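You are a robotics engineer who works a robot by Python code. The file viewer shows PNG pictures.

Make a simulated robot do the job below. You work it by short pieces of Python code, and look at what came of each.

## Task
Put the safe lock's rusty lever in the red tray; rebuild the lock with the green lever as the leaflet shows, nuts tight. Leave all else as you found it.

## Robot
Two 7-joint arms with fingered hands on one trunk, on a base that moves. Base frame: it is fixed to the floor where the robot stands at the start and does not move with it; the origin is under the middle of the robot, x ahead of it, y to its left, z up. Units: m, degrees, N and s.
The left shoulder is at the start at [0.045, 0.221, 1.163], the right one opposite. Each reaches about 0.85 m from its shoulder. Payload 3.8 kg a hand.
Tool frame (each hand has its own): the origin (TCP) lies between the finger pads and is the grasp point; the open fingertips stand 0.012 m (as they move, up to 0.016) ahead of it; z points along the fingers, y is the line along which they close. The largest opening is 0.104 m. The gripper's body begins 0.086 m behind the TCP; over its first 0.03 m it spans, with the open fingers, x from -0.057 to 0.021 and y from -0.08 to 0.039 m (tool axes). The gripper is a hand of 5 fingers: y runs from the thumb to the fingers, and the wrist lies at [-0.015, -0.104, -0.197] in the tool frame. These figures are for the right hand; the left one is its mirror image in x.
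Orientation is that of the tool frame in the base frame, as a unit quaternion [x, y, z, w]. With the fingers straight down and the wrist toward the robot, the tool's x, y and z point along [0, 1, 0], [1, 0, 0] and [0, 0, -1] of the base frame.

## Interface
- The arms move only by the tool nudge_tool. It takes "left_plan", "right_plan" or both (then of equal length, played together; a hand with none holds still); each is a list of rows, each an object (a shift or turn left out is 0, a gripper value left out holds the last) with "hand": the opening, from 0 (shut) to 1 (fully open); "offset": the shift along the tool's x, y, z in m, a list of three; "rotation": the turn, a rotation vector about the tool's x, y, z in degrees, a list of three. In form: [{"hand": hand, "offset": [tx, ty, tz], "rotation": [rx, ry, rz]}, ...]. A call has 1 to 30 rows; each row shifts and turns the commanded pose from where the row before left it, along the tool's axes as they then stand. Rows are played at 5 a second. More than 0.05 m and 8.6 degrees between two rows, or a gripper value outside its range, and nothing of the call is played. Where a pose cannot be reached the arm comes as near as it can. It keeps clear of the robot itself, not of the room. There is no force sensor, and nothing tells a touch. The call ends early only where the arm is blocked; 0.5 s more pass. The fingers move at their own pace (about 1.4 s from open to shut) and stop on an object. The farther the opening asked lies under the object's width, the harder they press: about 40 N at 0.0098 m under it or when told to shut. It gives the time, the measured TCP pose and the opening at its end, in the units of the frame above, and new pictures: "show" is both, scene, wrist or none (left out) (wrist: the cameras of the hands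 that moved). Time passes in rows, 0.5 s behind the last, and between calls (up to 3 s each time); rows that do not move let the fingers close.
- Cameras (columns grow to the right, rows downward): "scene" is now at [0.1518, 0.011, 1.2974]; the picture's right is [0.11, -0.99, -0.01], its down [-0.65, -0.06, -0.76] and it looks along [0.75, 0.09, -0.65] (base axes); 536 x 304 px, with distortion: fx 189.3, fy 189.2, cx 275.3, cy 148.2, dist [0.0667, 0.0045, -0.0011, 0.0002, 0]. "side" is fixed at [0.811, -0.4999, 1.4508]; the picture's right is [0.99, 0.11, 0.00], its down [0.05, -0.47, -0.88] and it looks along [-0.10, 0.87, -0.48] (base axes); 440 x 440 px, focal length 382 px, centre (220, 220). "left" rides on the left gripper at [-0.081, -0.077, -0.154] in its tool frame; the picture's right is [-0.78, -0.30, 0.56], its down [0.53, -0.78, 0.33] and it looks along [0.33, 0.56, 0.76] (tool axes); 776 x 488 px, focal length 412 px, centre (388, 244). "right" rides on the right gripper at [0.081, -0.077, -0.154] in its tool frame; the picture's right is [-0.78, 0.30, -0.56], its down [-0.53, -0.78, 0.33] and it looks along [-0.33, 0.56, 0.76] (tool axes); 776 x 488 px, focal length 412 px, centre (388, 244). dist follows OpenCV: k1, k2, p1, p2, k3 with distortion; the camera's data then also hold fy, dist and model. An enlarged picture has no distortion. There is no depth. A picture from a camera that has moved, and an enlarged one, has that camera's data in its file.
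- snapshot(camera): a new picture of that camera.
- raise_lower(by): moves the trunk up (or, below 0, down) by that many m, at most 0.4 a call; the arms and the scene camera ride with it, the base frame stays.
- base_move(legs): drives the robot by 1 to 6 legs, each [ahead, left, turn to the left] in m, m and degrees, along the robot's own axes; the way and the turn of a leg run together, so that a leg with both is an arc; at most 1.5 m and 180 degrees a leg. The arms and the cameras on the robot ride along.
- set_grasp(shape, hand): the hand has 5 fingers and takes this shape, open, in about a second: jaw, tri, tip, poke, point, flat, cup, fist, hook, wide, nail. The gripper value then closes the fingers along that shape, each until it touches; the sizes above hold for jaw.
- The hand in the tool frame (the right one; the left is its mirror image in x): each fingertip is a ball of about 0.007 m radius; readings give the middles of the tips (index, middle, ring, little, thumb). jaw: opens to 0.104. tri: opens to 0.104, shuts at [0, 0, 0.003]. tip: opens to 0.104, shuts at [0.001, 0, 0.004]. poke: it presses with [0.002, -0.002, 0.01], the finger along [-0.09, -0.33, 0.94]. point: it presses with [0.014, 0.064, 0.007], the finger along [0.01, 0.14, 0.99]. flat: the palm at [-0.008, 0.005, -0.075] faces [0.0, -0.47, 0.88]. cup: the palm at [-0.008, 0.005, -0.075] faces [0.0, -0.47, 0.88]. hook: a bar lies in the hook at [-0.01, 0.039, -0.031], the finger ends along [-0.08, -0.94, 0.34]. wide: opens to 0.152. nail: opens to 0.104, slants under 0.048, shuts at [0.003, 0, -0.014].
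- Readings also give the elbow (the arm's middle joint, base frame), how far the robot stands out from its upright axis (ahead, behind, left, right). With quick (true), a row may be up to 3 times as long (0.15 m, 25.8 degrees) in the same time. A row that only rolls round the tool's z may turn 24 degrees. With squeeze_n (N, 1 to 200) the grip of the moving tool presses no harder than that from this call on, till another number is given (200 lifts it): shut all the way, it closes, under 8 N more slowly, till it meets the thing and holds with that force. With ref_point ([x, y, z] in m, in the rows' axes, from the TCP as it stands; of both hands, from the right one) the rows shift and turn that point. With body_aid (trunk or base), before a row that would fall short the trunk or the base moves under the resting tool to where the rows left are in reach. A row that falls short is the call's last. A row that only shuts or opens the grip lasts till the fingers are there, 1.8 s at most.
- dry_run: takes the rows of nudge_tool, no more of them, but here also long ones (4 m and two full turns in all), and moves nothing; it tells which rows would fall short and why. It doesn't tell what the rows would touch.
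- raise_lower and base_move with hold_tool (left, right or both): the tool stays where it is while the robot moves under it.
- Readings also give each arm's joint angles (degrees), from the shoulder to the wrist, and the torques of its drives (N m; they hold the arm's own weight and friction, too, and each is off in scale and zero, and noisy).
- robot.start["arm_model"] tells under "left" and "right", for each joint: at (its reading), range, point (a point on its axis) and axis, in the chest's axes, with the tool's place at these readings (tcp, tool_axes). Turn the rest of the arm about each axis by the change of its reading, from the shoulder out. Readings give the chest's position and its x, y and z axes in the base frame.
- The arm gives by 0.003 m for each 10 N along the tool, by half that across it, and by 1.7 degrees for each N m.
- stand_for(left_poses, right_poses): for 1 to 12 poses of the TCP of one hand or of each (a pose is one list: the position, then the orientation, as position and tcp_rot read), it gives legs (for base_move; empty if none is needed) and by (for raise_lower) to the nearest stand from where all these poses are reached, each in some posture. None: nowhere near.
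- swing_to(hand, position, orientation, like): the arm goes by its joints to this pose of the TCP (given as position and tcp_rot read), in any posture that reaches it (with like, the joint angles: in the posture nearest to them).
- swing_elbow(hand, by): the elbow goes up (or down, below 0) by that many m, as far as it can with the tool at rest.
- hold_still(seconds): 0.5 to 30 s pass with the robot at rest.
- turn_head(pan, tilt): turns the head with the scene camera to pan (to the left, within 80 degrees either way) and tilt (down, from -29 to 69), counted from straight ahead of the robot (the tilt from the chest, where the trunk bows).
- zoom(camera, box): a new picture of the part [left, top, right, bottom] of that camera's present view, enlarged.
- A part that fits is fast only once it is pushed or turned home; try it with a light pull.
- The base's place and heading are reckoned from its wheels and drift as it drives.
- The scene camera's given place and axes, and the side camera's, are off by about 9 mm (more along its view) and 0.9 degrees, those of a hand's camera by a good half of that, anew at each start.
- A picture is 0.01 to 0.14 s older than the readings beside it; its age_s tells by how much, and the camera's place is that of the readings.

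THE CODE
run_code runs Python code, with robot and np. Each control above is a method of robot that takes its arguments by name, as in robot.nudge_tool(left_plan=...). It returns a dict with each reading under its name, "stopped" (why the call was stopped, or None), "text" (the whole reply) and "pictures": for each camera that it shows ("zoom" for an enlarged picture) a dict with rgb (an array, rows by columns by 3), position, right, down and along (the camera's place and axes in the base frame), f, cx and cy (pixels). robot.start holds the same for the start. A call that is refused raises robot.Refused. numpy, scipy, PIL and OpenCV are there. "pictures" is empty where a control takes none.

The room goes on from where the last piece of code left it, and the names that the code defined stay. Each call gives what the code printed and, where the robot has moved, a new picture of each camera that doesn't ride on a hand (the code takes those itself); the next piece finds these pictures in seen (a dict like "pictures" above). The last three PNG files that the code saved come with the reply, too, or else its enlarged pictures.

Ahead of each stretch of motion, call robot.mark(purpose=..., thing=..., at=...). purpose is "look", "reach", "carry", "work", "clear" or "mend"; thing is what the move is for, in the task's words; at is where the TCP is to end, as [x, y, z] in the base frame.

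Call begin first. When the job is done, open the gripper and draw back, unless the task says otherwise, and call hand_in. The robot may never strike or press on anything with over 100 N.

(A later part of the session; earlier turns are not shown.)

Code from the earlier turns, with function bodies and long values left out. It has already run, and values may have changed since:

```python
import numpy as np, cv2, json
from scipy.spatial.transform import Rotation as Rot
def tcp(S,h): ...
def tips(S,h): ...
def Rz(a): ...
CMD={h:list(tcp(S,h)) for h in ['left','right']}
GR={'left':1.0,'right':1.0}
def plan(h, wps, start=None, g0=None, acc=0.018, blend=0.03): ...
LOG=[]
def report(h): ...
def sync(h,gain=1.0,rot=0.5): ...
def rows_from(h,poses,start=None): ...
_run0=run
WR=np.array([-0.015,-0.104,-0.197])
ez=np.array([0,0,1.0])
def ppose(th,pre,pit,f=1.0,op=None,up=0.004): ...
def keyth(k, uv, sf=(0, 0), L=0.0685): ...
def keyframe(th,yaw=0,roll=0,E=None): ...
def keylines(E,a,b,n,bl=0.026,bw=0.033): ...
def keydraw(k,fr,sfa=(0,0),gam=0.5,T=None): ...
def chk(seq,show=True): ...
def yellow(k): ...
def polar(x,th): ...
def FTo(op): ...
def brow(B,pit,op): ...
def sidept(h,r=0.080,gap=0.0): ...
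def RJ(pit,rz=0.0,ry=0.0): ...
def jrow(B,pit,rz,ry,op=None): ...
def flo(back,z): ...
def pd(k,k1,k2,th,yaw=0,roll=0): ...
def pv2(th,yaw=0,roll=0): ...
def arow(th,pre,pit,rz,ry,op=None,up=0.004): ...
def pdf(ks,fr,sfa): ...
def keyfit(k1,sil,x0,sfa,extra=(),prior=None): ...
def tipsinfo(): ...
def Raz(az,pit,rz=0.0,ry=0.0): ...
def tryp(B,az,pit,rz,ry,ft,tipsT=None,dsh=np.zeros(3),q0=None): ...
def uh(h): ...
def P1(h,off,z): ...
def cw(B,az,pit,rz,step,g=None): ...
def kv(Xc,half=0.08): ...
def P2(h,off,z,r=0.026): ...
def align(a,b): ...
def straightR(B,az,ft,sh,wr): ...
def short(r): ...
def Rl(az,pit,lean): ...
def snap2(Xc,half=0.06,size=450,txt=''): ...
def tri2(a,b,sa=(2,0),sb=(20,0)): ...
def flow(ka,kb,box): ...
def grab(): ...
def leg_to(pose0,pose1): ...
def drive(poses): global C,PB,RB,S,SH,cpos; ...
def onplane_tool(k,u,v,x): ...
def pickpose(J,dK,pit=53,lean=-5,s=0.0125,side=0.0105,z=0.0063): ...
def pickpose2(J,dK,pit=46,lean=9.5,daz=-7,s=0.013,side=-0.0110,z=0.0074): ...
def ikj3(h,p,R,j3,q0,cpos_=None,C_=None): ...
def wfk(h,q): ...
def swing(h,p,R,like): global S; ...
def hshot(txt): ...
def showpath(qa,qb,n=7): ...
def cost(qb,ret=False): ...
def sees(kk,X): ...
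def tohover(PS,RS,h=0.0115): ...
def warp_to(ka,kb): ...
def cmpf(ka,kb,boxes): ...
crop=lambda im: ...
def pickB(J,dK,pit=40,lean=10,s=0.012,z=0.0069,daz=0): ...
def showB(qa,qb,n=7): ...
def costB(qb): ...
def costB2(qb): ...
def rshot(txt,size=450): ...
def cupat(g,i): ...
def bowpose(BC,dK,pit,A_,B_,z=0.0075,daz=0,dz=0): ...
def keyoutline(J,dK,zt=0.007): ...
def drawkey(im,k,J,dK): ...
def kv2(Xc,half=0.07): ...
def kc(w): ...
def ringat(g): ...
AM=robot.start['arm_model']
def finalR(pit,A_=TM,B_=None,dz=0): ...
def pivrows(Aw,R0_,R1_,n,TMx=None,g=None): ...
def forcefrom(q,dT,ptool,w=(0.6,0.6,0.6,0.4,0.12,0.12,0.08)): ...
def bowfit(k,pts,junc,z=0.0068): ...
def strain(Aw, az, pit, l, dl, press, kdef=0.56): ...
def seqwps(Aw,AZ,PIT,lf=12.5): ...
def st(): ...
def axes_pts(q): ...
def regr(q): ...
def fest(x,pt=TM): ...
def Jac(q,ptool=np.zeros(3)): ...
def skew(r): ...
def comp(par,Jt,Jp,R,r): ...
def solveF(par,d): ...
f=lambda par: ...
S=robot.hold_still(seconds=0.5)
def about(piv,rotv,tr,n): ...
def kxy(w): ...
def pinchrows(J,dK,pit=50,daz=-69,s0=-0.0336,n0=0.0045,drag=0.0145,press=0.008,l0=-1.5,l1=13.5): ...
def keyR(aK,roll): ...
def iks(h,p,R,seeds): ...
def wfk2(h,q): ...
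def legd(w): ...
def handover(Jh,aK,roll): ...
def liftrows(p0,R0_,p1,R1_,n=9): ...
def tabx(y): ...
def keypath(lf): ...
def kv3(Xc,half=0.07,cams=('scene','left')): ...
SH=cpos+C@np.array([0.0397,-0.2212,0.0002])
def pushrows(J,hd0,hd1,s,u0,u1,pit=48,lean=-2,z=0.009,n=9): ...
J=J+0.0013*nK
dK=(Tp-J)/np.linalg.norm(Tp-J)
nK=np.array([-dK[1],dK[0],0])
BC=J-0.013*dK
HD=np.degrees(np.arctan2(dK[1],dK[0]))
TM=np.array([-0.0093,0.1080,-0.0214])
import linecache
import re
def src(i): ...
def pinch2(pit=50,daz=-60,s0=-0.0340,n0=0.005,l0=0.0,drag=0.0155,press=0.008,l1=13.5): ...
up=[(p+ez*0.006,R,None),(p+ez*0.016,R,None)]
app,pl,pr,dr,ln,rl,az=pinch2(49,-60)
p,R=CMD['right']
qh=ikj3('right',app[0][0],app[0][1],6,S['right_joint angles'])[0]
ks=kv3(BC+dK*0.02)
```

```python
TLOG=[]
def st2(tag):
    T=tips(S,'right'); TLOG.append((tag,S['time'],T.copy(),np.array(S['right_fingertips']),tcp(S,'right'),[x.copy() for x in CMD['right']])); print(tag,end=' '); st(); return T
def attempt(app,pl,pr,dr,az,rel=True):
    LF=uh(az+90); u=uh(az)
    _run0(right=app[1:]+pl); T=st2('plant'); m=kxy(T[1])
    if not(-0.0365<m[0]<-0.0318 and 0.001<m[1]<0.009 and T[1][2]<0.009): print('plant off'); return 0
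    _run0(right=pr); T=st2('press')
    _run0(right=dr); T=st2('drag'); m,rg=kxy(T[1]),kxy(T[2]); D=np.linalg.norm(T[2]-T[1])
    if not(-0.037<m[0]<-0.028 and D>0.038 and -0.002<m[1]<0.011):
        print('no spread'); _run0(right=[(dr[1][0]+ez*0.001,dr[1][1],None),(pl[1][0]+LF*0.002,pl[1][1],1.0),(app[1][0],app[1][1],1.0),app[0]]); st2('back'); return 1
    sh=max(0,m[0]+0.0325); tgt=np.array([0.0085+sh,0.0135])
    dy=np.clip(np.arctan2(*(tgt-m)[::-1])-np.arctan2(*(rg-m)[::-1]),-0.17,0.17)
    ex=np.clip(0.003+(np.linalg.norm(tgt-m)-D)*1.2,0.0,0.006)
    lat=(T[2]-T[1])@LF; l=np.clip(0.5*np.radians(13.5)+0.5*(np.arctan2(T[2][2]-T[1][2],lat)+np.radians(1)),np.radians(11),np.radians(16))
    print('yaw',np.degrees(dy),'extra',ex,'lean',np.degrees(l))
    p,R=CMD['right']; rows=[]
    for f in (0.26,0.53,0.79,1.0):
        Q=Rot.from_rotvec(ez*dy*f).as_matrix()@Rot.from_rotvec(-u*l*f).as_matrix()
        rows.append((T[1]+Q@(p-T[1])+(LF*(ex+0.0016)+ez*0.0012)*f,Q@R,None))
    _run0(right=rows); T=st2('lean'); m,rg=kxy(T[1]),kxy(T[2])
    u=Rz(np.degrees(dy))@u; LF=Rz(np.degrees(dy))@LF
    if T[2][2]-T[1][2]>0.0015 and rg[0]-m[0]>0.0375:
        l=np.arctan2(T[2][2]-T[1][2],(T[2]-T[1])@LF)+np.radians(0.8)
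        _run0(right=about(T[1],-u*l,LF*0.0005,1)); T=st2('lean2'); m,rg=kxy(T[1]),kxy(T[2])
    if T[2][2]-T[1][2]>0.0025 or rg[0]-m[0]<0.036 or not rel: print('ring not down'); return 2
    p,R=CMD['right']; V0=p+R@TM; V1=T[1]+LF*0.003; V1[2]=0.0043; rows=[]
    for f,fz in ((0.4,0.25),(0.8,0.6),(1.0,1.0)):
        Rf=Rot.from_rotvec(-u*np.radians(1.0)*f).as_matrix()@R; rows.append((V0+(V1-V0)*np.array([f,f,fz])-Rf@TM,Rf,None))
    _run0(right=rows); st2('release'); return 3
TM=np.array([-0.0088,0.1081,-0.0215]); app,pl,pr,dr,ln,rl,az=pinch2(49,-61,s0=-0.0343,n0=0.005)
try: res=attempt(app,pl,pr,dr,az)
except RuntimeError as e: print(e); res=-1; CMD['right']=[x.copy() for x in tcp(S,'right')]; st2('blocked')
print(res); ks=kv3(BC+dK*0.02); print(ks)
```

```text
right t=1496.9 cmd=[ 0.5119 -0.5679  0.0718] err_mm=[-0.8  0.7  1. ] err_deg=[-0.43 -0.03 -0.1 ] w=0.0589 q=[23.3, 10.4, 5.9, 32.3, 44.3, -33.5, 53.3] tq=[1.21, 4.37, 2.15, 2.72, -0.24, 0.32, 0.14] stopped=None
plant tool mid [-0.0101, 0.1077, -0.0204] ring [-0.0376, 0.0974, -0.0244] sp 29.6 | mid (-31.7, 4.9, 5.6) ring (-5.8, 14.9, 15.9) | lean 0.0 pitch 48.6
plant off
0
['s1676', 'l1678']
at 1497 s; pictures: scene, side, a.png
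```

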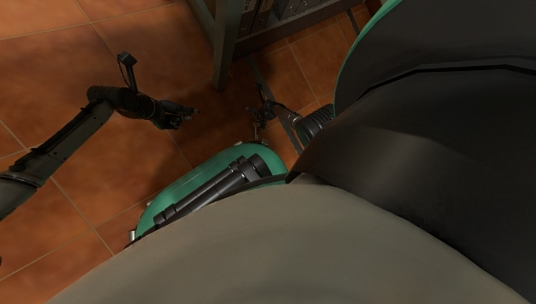

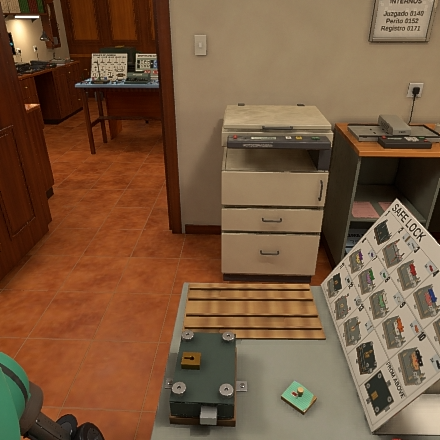

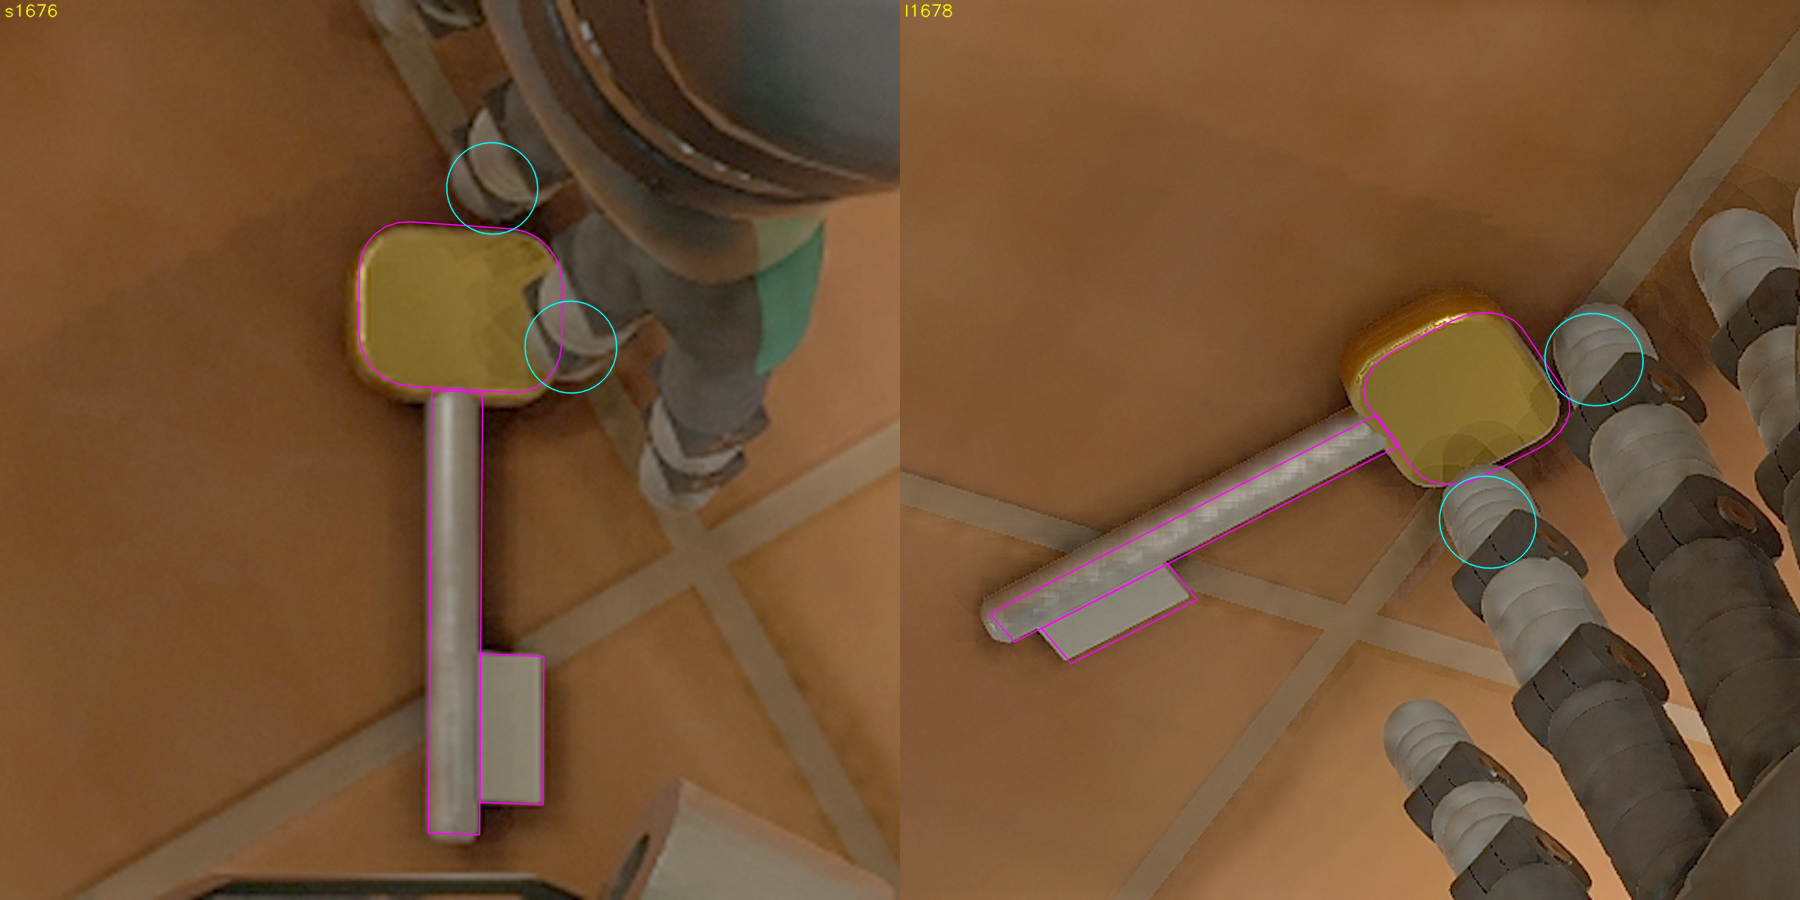

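```python
def attempt2(app,pl,pr,dr,az,rel=True):
    LF=uh(az+90); u=uh(az)
    _run0(right=pr); T=st2('press')
    _run0(right=dr); T=st2('drag'); m,rg=kxy(T[1]),kxy(T[2]); D=np.linalg.norm(T[2]-T[1])
    if not(-0.037<m[0]<-0.027 and D>0.0375 and -0.002<m[1]<0.012):
        print('no spread'); return 1
    sh=max(0,m[0]+0.032); tgt=np.array([0.0085+sh,0.0135])
    dy=np.clip(np.arctan2(*(tgt-m)[::-1])-np.arctan2(*(rg-m)[::-1]),-0.17,0.17)*0.85
    ex=np.clip(0.003+(np.linalg.norm(tgt-m)-D)*1.2,0.001,0.006)
    lat=(T[2]-T[1])@LF; l=np.clip(0.5*np.radians(13.5)+0.5*(np.arctan2(T[2][2]-T[1][2],lat)+np.radians(1)),np.radians(11),np.radians(16))
    print('yaw',np.degrees(dy),'extra',ex,'lean',np.degrees(l))
    p,R=CMD['right']; rows=[]
    for f in (0.26,0.53,0.79,1.0):
        Q=Rot.from_rotvec(ez*dy*f).as_matrix()@Rot.from_rotvec(-u*l*f).as_matrix()
        rows.append((T[1]+Q@(p-T[1])+(LF*(ex+0.0016)+ez*0.0012)*f,Q@R,None))
    _run0(right=rows); T=st2('lean'); m,rg=kxy(T[1]),kxy(T[2])
    u=Rz(np.degrees(dy))@u; LF=Rz(np.degrees(dy))@LF
    if T[2][2]-T[1][2]>0.0018 and rg[0]-m[0]>0.037:
        l=np.arctan2(T[2][2]-T[1][2],(T[2]-T[1])@LF)
        _run0(right=about(T[1],-u*l,LF*0.0005,1)); T=st2('lean2'); m,rg=kxy(T[1]),kxy(T[2])
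    if T[2][2]-T[1][2]>0.0028 or rg[0]-m[0]<0.0355 or not rel: print('ring not down'); return 2
    p,R=CMD['right']; V0=p+R@TM; V1=T[1]+LF*0.003; V1[2]=0.0036; rows=[]
    for f,fz in ((0.4,0.25),(0.8,0.6),(1.0,1.0)):
        Rf=Rot.from_rotvec(-u*np.radians(1.0)*f).as_matrix()@R; rows.append((V0+(V1-V0)*np.array([f,f,fz])-Rf@TM,Rf,None))
    _run0(right=rows); st2('release'); return 3
app,pl,pr,dr,ln,rl,az=pinch2(49,-61,s0=-0.0343,n0=0.005,press=0.0086)
try: res=attempt2(app,pl,pr,dr,az)
except RuntimeError as e: print(e); res=-1; CMD['right']=[x.copy() for x in tcp(S,'right')]; st2('blocked')
print(res); ks=kv3(BC+dK*0.02); print(ks)
```

```text
time: 1498.0
left_position: [0.5922, -0.3816, 0.2612]
left_tcp_rot: [0.183, 0.823, -0.524, -0.119]
left_gripper_width: 0.0469
left_shape: tri
left_fingertips: [[-0.0089, 0.0306, 0.004], [0.0086, 0.0301, 0.0041], [0.0243, -0.0072, -0.0548], [0.0359, -0.0076, -0.0616], [0.0007, -0.0302, 0.0029]]
left_joint angles: [55.3, 11.9, -74.2, 62.9, 62.6, -54.8, 97.6]
left_joint torques: [10.11, -1.44, 4.03, 5.47, 0.32, 0.06, 0.21]
left_elbow: [0.4438, -0.0497, 0.6157]
right_position: [0.5198, -0.5731, 0.0616]
right_tcp_rot: [0.936, 0.033, -0.006, -0.35]
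right_gripper_width: 0.0518
right_shape: cup
right_fingertips: [[0.0184, 0.0908, -0.019], [-0.023, 0.0974, -0.0116], [-0.0367, 0.0955, -0.022], [-0.0631, 0.0732, -0.0337], [0.0546, 0.0399, -0.0348]]
right_joint angles: [27.4, 9.6, 1.1, 26.1, 32.1, -26.2, 63.7]
right_joint torques: [1.63, 8.57, 3.46, 0.93, -1.14, 3.32, -0.15]
right_elbow: [0.3957, -0.5851, 0.5824]
right joints allow a turn about the tool's z of: [10.0, -10.0]
trunk travel left (down, up): [-0.004, 0.452]
robot x, y, heading: [0.1967, -0.3416, 7.4]
stands out: [0.504, 0.353, 0.352, 0.375]
chest position: [0.3129, -0.3222, 0.8946]
chest axes: [[0.8568, 0.1112, -0.5035], [-0.1302, 0.9915, -0.0025], [0.4989, 0.0677, 0.864]]
head pan, tilt: [-40.1, 61.9]
stopped in row 2 (right hand): the arm was blocked; the commanded pose is now the measured one
right t=1498.0 cmd=[ 0.5119 -0.5679  0.0662] err_mm=[ 7.9 -5.2 -4.6] err_deg=[-7.99 -0.99  3.02] w=0.0518 q=[27.4, 9.6, 1.1, 26.1, 32.1, -26.2, 63.7] tq=[1.63, 8.57, 3.46, 0.93, -1.14, 3.32, -0.15] stopped=stopped in row 2 (right hand): the arm was blocked; the commanded pose is now the measured one
stopped: stopped in row 2 (right hand): the arm was blocked; the commanded pose is now the measured one
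blocked tool mid [-0.023, 0.0974, -0.0116] ring [-0.0367, 0.0955, -0.022] sp 17.3 | mid (-33.3, 6.0, 6.2) ring (-24.4, 17.9, 15.1) | lean 0.7 pitch 41.0
-1
['s1680', 'l1682']
at 1498 s; pictures: scene, side, a.png
```

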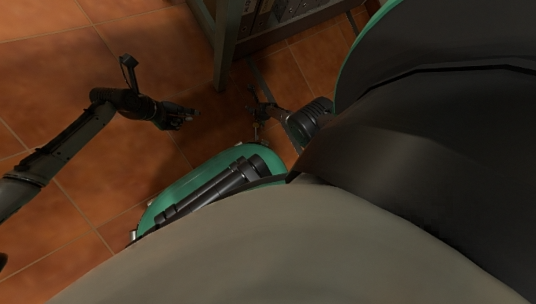

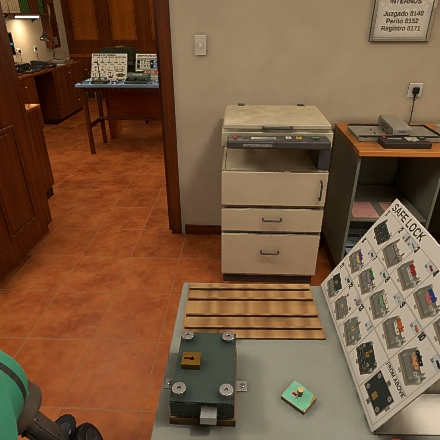

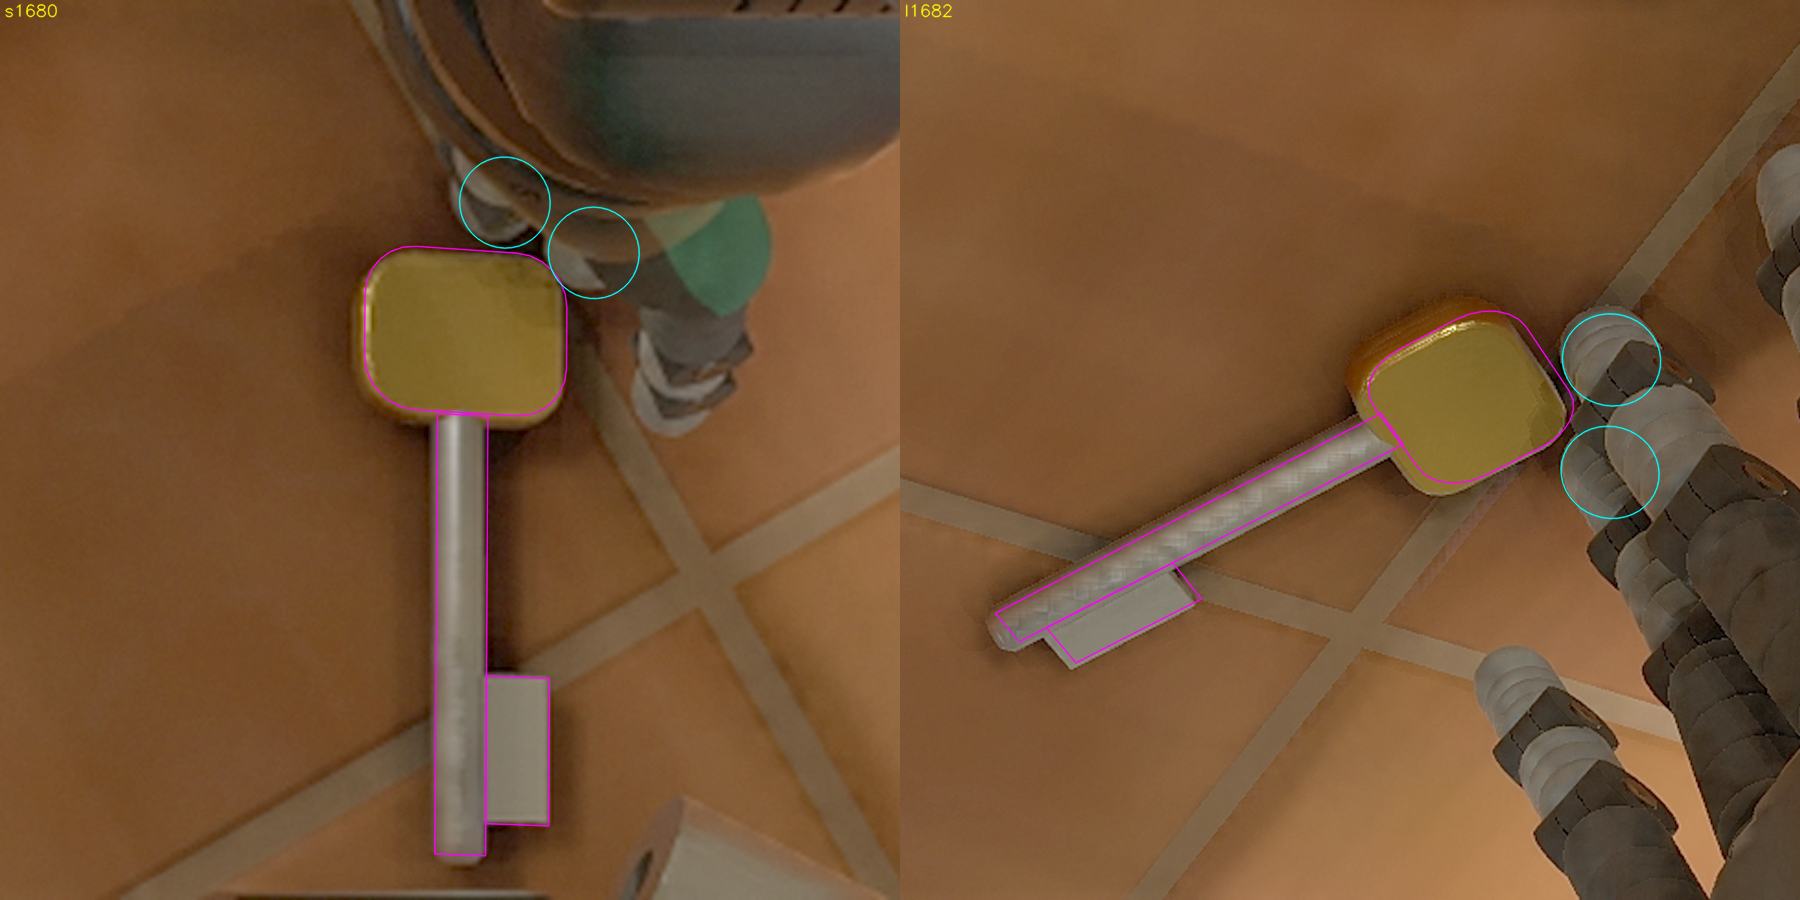

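```python
print(fest(LOG[-1],np.array([-0.023,0.0974,-0.0116])))
for x in LOG[-6:]: print(np.round(x[3],1),np.round(x[4],1),x[6],x[7],[np.round(a,1) for a in fest(x)[1:]])
print('--')
for x in LOG[-22:-15]: print(np.round(x[3],1),np.round(x[4],1),x[6],x[7],[np.round(a,1) for a in fest(x)[1:]])
```

```text
(array([-0.2,  4.5,  1.5, -1.5, -1. ,  3.2, -0.2]), array([-8.3, 13.9, 57. ]), array([ -7.2, -48.3, -33.6]), array([ 0.1 , -0.8 ,  0.57,  0.06, -0.13,  0.12,  0.26]))
[ 0.1  0.5 -1.4] [-0.1 -0.1 -0.1] [21.5, 9.2, 8.8, 36.0, 42.0, -33.4, 61.6] [0.36, 4.76, 1.71, 3.32, -0.22, -0.08, 0.15] [array([ 1. ,  0.4, -3.7]), array([0.9, 2.5, 2.8]), array([-0.4, -0.2, -0.7,  0.4, -0.1,  0. , -0. ])]
[17.4 -5.5 -8.7] [-3.9 13.6  0.9] [24.1, 8.5, 6.0, 32.1, 32.2, -28.7, 70.0] [1.34, 6.34, 2.22, 1.76, -0.97, 0.47, 0.24] [array([0.6, 4.4, 1. ]), array([ 0.2, -3.9,  2.3]), array([ 0.9, -1. , -0.7, -0.4, -0.3,  0. ,  0.1])]
[-0.1  0.8  2.3] [ 1.8 -0.4  0.1] [17.7, 8.7, 6.8, 43.9, 32.4, -34.3, 71.5] [0.31, 3.15, 2.33, 3.34, -0.22, 0.18, 0.08] [array([-0.4,  0.5,  4.1]), array([-0.4, -3.2, -2.6]), array([-0.5, -0.7,  0.1,  0.3, -0.1,  0. ,  0. ])]
[ 0.1 -0.5 -0.3] [-0.2 -0.  -0.3] [17.5, 10.8, 5.3, 43.3, 40.9, -37.5, 58.9] [1.48, 4.92, 2.73, 3.49, 0.03, -0.01, 0.05] [array([-0.1, -0.2, -2.3]), array([-0.1,  1.8,  1.4]), array([ 0.2,  0.3,  0.2, -0.2,  0.1, -0. , -0. ])]
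[-0.8  0.7  1. ] [-0.4 -0.  -0.1] [23.3, 10.4, 5.9, 32.3, 44.3, -33.5, 53.3] [1.21, 4.37, 2.15, 2.72, -0.24, 0.32, 0.14] [array([-0.8,  1.2,  5.7]), array([-0.8, -5.1, -2.8]), array([-0.1, -0.4, -0.1,  0.3, -0.1,  0. ,  0.1])]
[ 7.9 -5.2 -4.6] [-8. -1.  3.] [27.4, 9.6, 1.1, 26.1, 32.1, -26.2, 63.7] [1.63, 8.57, 3.46, 0.93, -1.14, 3.32, -0.15] [array([-11.9,  17.9,  68.6]), array([-10.5, -59. , -39.6]), array([-0.4, -1.8,  0.3,  0.2, -0.2,  0.3,  0.3])]
--
[ 3.  -3.2 -0.1] [-1.   3.6  1.1] [25.9, 4.0, 32.5, 30.7, 32.2, -29.5, 111.0] [-2.73, 2.41, 1.53, -2.49, -0.61, 1.0, -0.1] [array([ 3.1,  2.7, 35.8]), array([ -4.8, -27.9, -22.2]), array([ 1.2,  0.6, -0.2, -1. , -0.1,  0. ,  0.1])]
[-0.5  0.1  0. ] [ 0.   0.9 -0.1] [19.9, 1.5, 29.4, 38.7, 35.7, -24.0, 113.3] [0.06, 3.72, 2.23, 1.47, -0.25, 0.08, 0.07] [array([1.1, 0.8, 6.8]), array([-0.5, -6. , -3.5]), array([ 0.9,  0.5,  0.2, -0.6, -0. , -0.1, -0. ])]
[ 3.8 -4.4  2. ] [ 0.6  3.5 -1.1] [23.2, 3.1, 29.7, 34.2, 32.3, -25.3, 117.0] [-2.47, -1.18, 1.29, -3.62, -0.05, 0.59, 0.03] [array([ 1.2,  1. , 49.2]), array([ -2. , -36.9, -32.6]), array([ 1. ,  0.4,  0.2, -0.7, -0.1, -0. ,  0. ])]
[ 7.4 -5.8  1. ] [ 0.6  2.7 -2.3] [22.4, 0.9, 31.2, 36.2, 30.2, -24.7, 118.2] [-1.07, -7.25, -0.71, -4.07, 1.44, -1.23, 0.29] [array([ 0. , -7.8, 43.5]), array([  6.6, -31.1, -30.7]), array([ 0.1,  0.8, -0.1, -0.4,  0.3, -0.2, -0.3])]
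[ 9.3 -7.5  2. ] [ 0.4  2.5 -2.1] [22.6, 1.0, 31.1, 36.2, 30.2, -24.4, 118.1] [-2.69, -9.26, -1.4, -6.29, 1.67, -2.46, 0.59] [array([  2.8, -10.9,  40.3]), array([ 10.5, -30.3, -26.8]), array([ 0.4,  1.4, -0.4, -0.8,  0.3, -0.2, -0.2])]
[  8.4 -10.8   2. ] [ 0.2  2.5 -2.1] [22.4, 1.2, 31.0, 36.3, 30.2, -24.5, 118.1] [-0.82, -12.5, -2.02, -5.99, 2.63, -3.18, 0.78] [array([  1. , -15.7,  37.7]), array([ 15. , -26.5, -27.3]), array([-0. ,  1.8,  0.1, -0.7,  0.5, -0.2, -0.3])]
[ 10.4 -20.8  -1. ] [-1.9  3.8 -3.5] [21.0, 1.5, 26.5, 38.1, 27.3, -25.8, 114.0] [1.19, 2.54, 1.16, 3.47, -1.19, 0.13, 0.26] [array([ 1.5,  1.3, -5.6]), array([-0.6,  2.7,  5.3]), array([ 1.3, -2.3, -1.2,  0. , -0.8,  0.1,  0.2])]
at 1498 s; pictures: none, as the robot has not moved
```

```python
r=robot.dry_run(right_plan=[{'offset':[0,0,0]}]); print(r['text'][:700]); print([k for k in r.keys()])
r=robot.dry_run(right_plan=[{'offset':[0,0.1,0.1]}]); print(r['text'][:900])
```

```text
every row is in reach
right fingertips at the last pose, as now bent (base frame): [[0.536, -0.654, 0.014], [0.496, -0.653, 0.004], [0.481, -0.66, 0.013], [0.455, -0.653, 0.037], [0.572, -0.628, 0.062]]
['stopped', 'text', 'every row is in reach', 'right fingertips at the last pose, as now bent (base frame)', 'pictures']
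right hand would fall short: row 1 (row 1: the arm is stretched; short by 0.137 m and 0.0 degrees; no clear posture reaches the last pose from here; with body_aid the robot looks for a place from which the rows are in reach)
right fingertips at the last pose, as now bent (base frame): [[0.537, -0.654, -0.127], [0.497, -0.654, -0.137], [0.482, -0.66, -0.128], [0.456, -0.654, -0.104], [0.572, -0.628, -0.08]]
at 1498 s; pictures: scene, side
```

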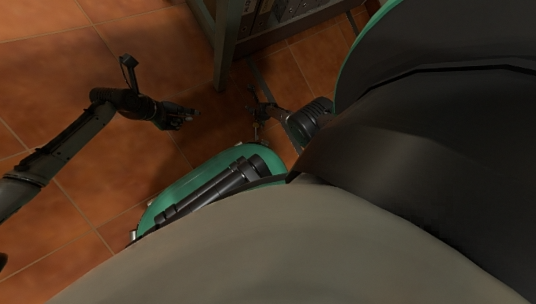

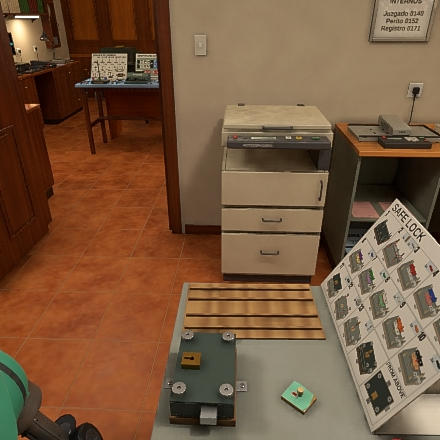

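```python
def truecmd(h='right'):
    key=h+' fingertips at the last pose, as now bent (base frame)'
    def q(o):
        r=robot.dry_run(**{h+'_plan':[{'offset':[float(a) for a in o]}]}); v=r[key]
        return np.array(eval(v) if isinstance(v,str) else v,float)
    Pp=[q(e) for e in np.eye(3)]; Pm=[q(-e) for e in np.eye(3)]
    M=np.array([(a-b).mean(0)/2 for a,b in zip(Pp,Pm)]).T; U,_,Vt=np.linalg.svd(M); R=U@Vt
    c=np.mean(Pp+Pm,axis=0); t=np.array(S[h+'_fingertips']); return (c-t@R.T).mean(0),R
pc_,Rc_=truecmd(); pm_,Rm_=tcp(S,'right')
print(np.round(pc_,4),np.round((pm_-pc_)*1000,1),np.round(np.degrees(Rot.from_matrix(Rm_@Rc_.T).as_rotvec()),2))
print('cmd lean',np.degrees(np.arcsin(Rc_[2,0])),'pitch',np.degrees(np.arctan2(-Rc_[2,1],-Rc_[2,2])),'virtual mid (1.0)',kc(pc_+Rc_@TM),'(0.86)',kc(pc_+Rc_@np.array([-0.0088,0.105,-0.0186])))
print(np.degrees(Rot.from_matrix(Rc_@pl[0][1].T).as_rotvec()))
```

```text
[ 0.5163 -0.5762  0.0652] [ 3.5  3.1 -3.6] [-3.87 -0.63  2.47]
cmd lean 0.2168888915587653 pitch 44.87400834087981 virtual mid (1.0) (-45.3, 13.8, 4.1) (0.86) (-43.2, 10.1, 4.2)
[-4.1216 -0.2885  0.5585]
at 1498 s; pictures: scene, side
```

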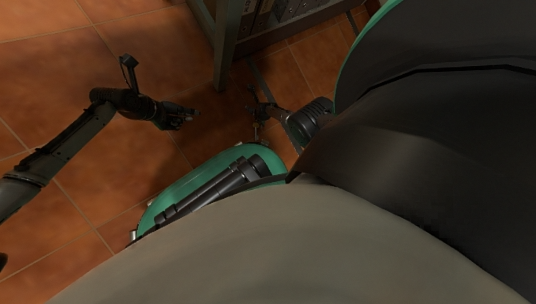

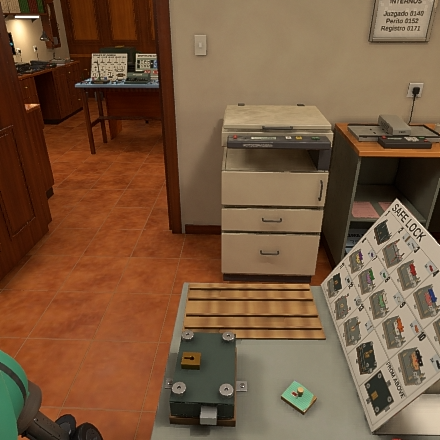

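```python
CMD['right']=[pc_.copy(),Rc_.copy()]; GR['right']=0.86
p,R=CMD['right']; _run0(right=[(p+ez*0.007,R,1.0)]); st2('off'); print(fest(LOG[-1])[1],S['chest position'])
S=robot.hold_still(seconds=0.5); report('right'); st2('h1'); print(S['chest position'])
ks=kv3(BC+dK*0.02); print(ks)
```

```text
time: 1498.7
left_position: [0.5931, -0.3812, 0.2619]
left_tcp_rot: [0.184, 0.824, -0.523, -0.12]
left_gripper_width: 0.0469
left_shape: tri
left_fingertips: [[-0.0089, 0.0306, 0.004], [0.0086, 0.0301, 0.0041], [0.0253, -0.0084, -0.0545], [0.0359, -0.0076, -0.0616], [0.0007, -0.0302, 0.0029]]
left_joint angles: [55.3, 12.2, -74.3, 63.5, 62.4, -54.9, 98.0]
left_joint torques: [9.76, -1.67, 4.19, 4.9, 0.47, 0.11, 0.11]
left_elbow: [0.4462, -0.0467, 0.6127]
right_position: [0.5212, -0.5752, 0.058]
right_tcp_rot: [0.94, 0.026, -0.009, -0.341]
right_gripper_width: 0.054
right_shape: cup
right_fingertips: [[0.0187, 0.0931, -0.0198], [0.0018, 0.1108, -0.0315], [-0.0367, 0.0972, -0.0237], [-0.0627, 0.0739, -0.035], [0.0546, 0.0399, -0.0348]]
right_joint angles: [27.3, 9.2, 1.4, 26.9, 28.0, -26.6, 68.0]
right_joint torques: [2.09, 4.37, 1.69, 2.26, -0.84, 0.1, 0.27]
right_elbow: [0.3972, -0.5848, 0.5834]
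right joints allow a turn about the tool's z of: [10.0, -10.0]
trunk travel left (down, up): [-0.004, 0.452]
robot x, y, heading: [0.197, -0.342, 7.3]
stands out: [0.505, 0.353, 0.352, 0.39]
chest position: [0.3157, -0.3244, 0.8941]
chest axes: [[0.855, 0.1119, -0.5065], [-0.1296, 0.9916, 0.0003], [0.5022, 0.0654, 0.8623]]
head pan, tilt: [-40.1, 62.0]
stopped in row 1 (right hand): the arm was blocked; the commanded pose is now the measured one
right t=1498.7 cmd=[ 0.5163 -0.5762  0.0722] err_mm=[  4.9   1.  -14.2] err_deg=[-5.   -0.02  1.86] w=0.054 q=[27.3, 9.2, 1.4, 26.9, 28.0, -26.6, 68.0] tq=[2.09, 4.37, 1.69, 2.26, -0.84, 0.1, 0.27] stopped=stopped in row 1 (right hand): the arm was blocked; the commanded pose is now the measured one
Traceback (most recent call last):
  File "code501", line 2, in <module>
    p,R=CMD['right']; _run0(right=[(p+ez*0.007,R,1.0)]); st2('off'); print(fest(LOG[-1])[1],S['chest position'])
                      ~~~~~^^^^^^^^^^^^^^^^^^^^^^^^^^^^
  File "code38", line 18, in run
    raise RuntimeError('stopped: '+str(S['stopped']))
RuntimeError: stopped: stopped in row 1 (right hand): the arm was blocked; the commanded pose is now the measured one
at 1499 s; pictures: scene, side
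```

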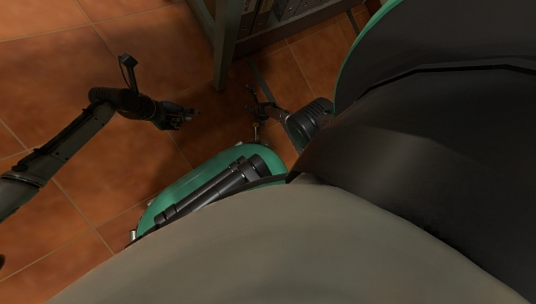

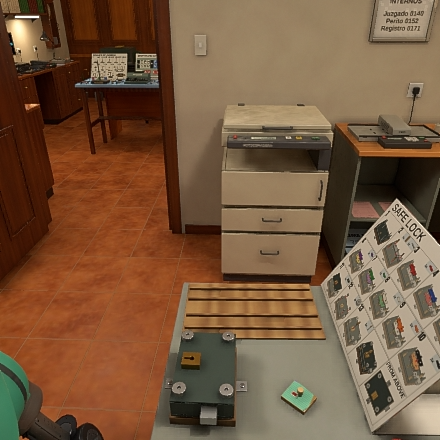

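```python
pc_,Rc_=truecmd(); CMD['right']=[pc_.copy(),Rc_.copy()]; pm_,Rm_=tcp(S,'right'); GR['right']=1.0
print(np.round(pc_,4),np.round((pm_-pc_)*1000,1),np.round(np.degrees(Rot.from_matrix(Rm_@Rc_.T).as_rotvec()),2))
print('cmd pitch',np.degrees(np.arctan2(-Rc_[2,1],-Rc_[2,2])),'virtual mid',kc(pc_+Rc_@TM)); st2('now'); print(fest(LOG[-1])[1])
ks=kv3(BC+dK*0.01,0.08); print(ks)
```

```text
[ 0.5193 -0.5726  0.0606] [ 1.9 -2.6 -2.6] [-1.35  0.16 -0.66]
cmd pitch 41.215972488726166 virtual mid (-51.9, 10.5, 5.6)
now tool mid [0.0018, 0.1108, -0.0315] ring [-0.0367, 0.0972, -0.0237] sp 41.6 | mid (-67.8, 15.4, 11.1) ring (-26.9, 22.3, 13.8) | lean 0.0 pitch 39.9
[ 1.3  0.7 -9.1]
['s1684', 'l1686']
at 1499 s; pictures: scene, side, a.png
```

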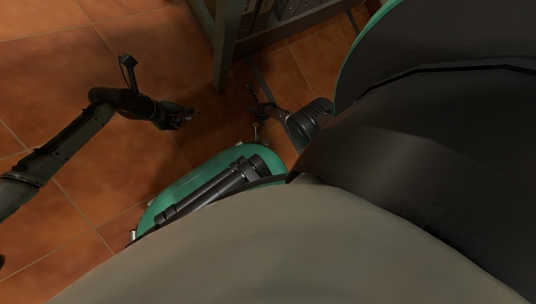

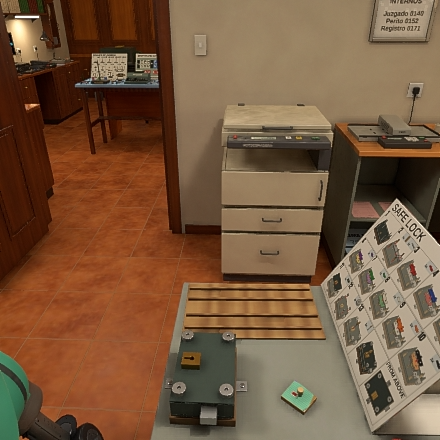

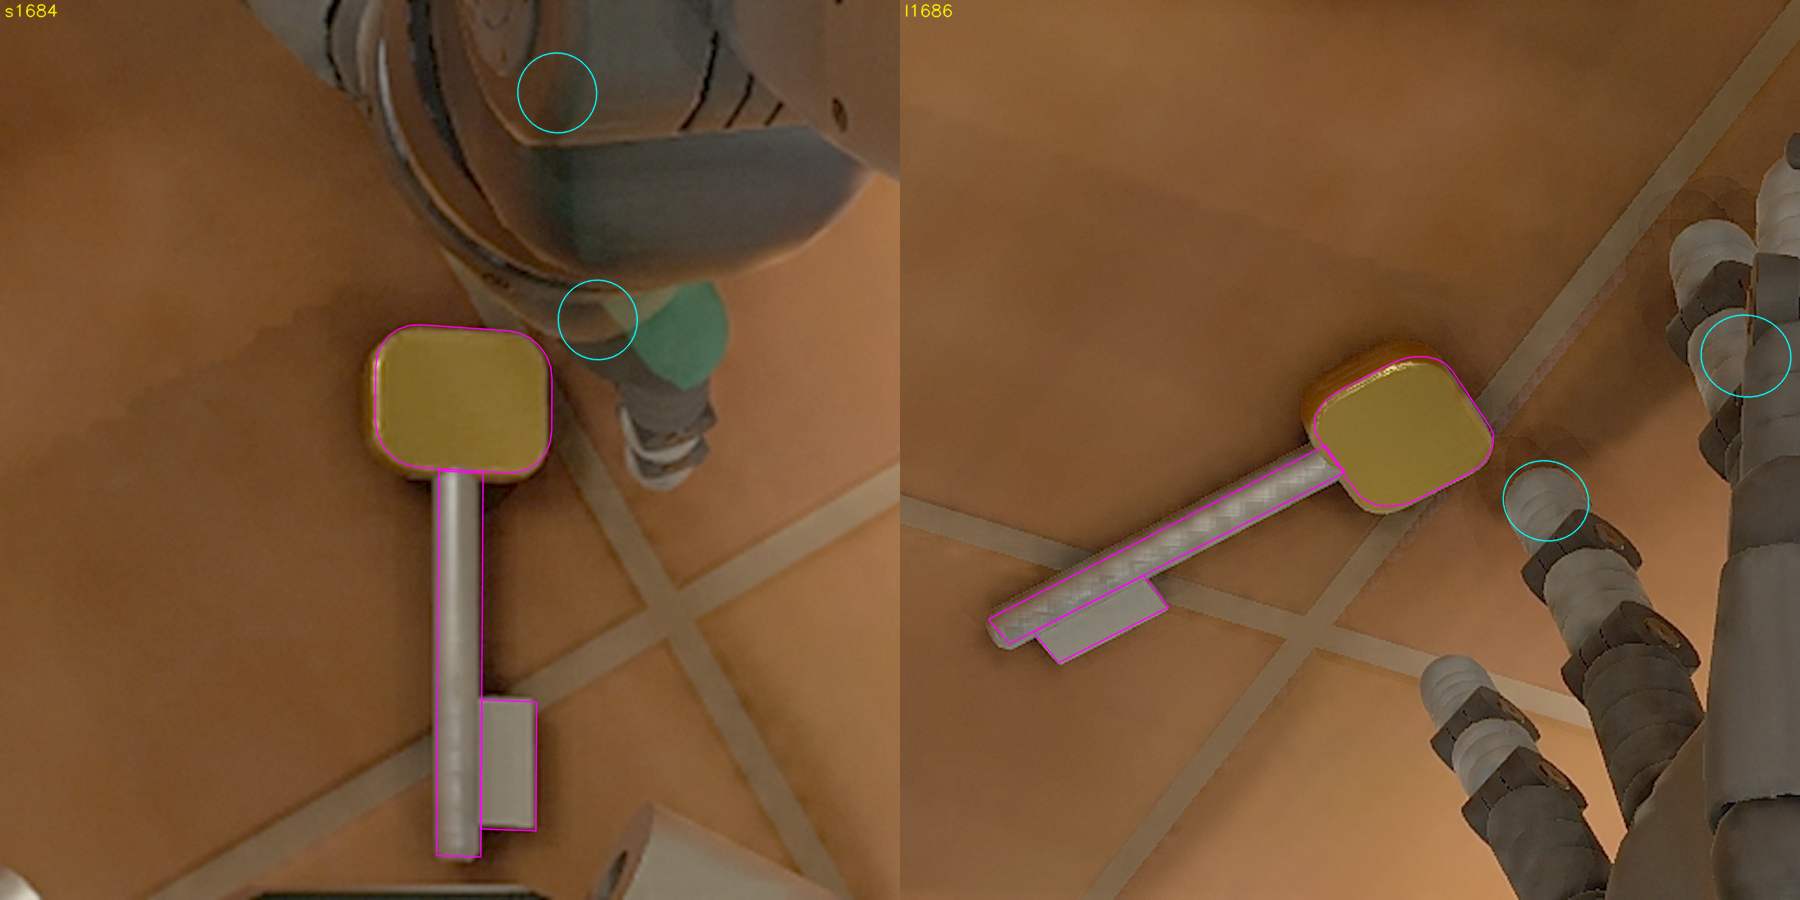

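```python
app,pl,pr,dr,ln,rl,az=pinch2(48,-62,s0=-0.0343,n0=0.005,l0=1.0)
p,R=CMD['right']; h=(app[0][0]+ez*0.003,app[0][1],None)
rows=[(p+ez*0.008,R,None)]+plan('right',[(h[0],h[1],None,0.03)],start=(p+ez*0.008,R)); print(len(rows))
_run0(right=rows); st2('up')
S=robot.raise_lower(by=-0.005); print(S['stopped'],S['chest position'],S['trunk travel left (down, up)']); st2('trunk')
for hh in ('left','right'):
    pc_,Rc_=truecmd(hh); print(hh,np.round((pc_-CMD[hh][0])*1000,1),np.round(np.degrees(Rot.from_matrix(Rc_@CMD[hh][1].T).as_rotvec()),2)); CMD[hh]=[pc_,Rc_]
ks=kv3(BC+dK*0.01,0.08); print(ks)
```

```text
4
right t=1500.1 cmd=[ 0.5123 -0.5669  0.0884] err_mm=[ 1.1 -0.3  0.4] err_deg=[-0.2   0.01 -0.03] w=0.0597 q=[16.6, 10.7, 4.6, 44.1, 40.3, -35.8, 61.8] tq=[1.14, 4.24, 2.62, 2.89, 0.04, 0.22, 0.07] stopped=None
up tool mid [-0.0095, 0.1101, -0.0239] ring [-0.0379, 0.1011, -0.028] sp 30.1 | mid (-36.3, 8.1, 23.1) ring (-9.7, 18.8, 32.1) | lean 1.0 pitch 47.8
None [0.3172, -0.3235, 0.8894] [0.0, 0.456]
trunk tool mid [-0.0095, 0.1101, -0.0239] ring [-0.0379, 0.1011, -0.028] sp 30.1 | mid (-34.8, 8.2, 18.1) ring (-8.1, 18.9, 27.0) | lean 1.0 pitch 47.9
left [-1.1 -0.3 -5.5] [-0.02  0.03  0.11]
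right [ 0.2  0.2 -3.8] [-0.01 -0.01 -0.  ]
['s1688', 'l1690']
at 1501 s; pictures: scene, side, a.png
```

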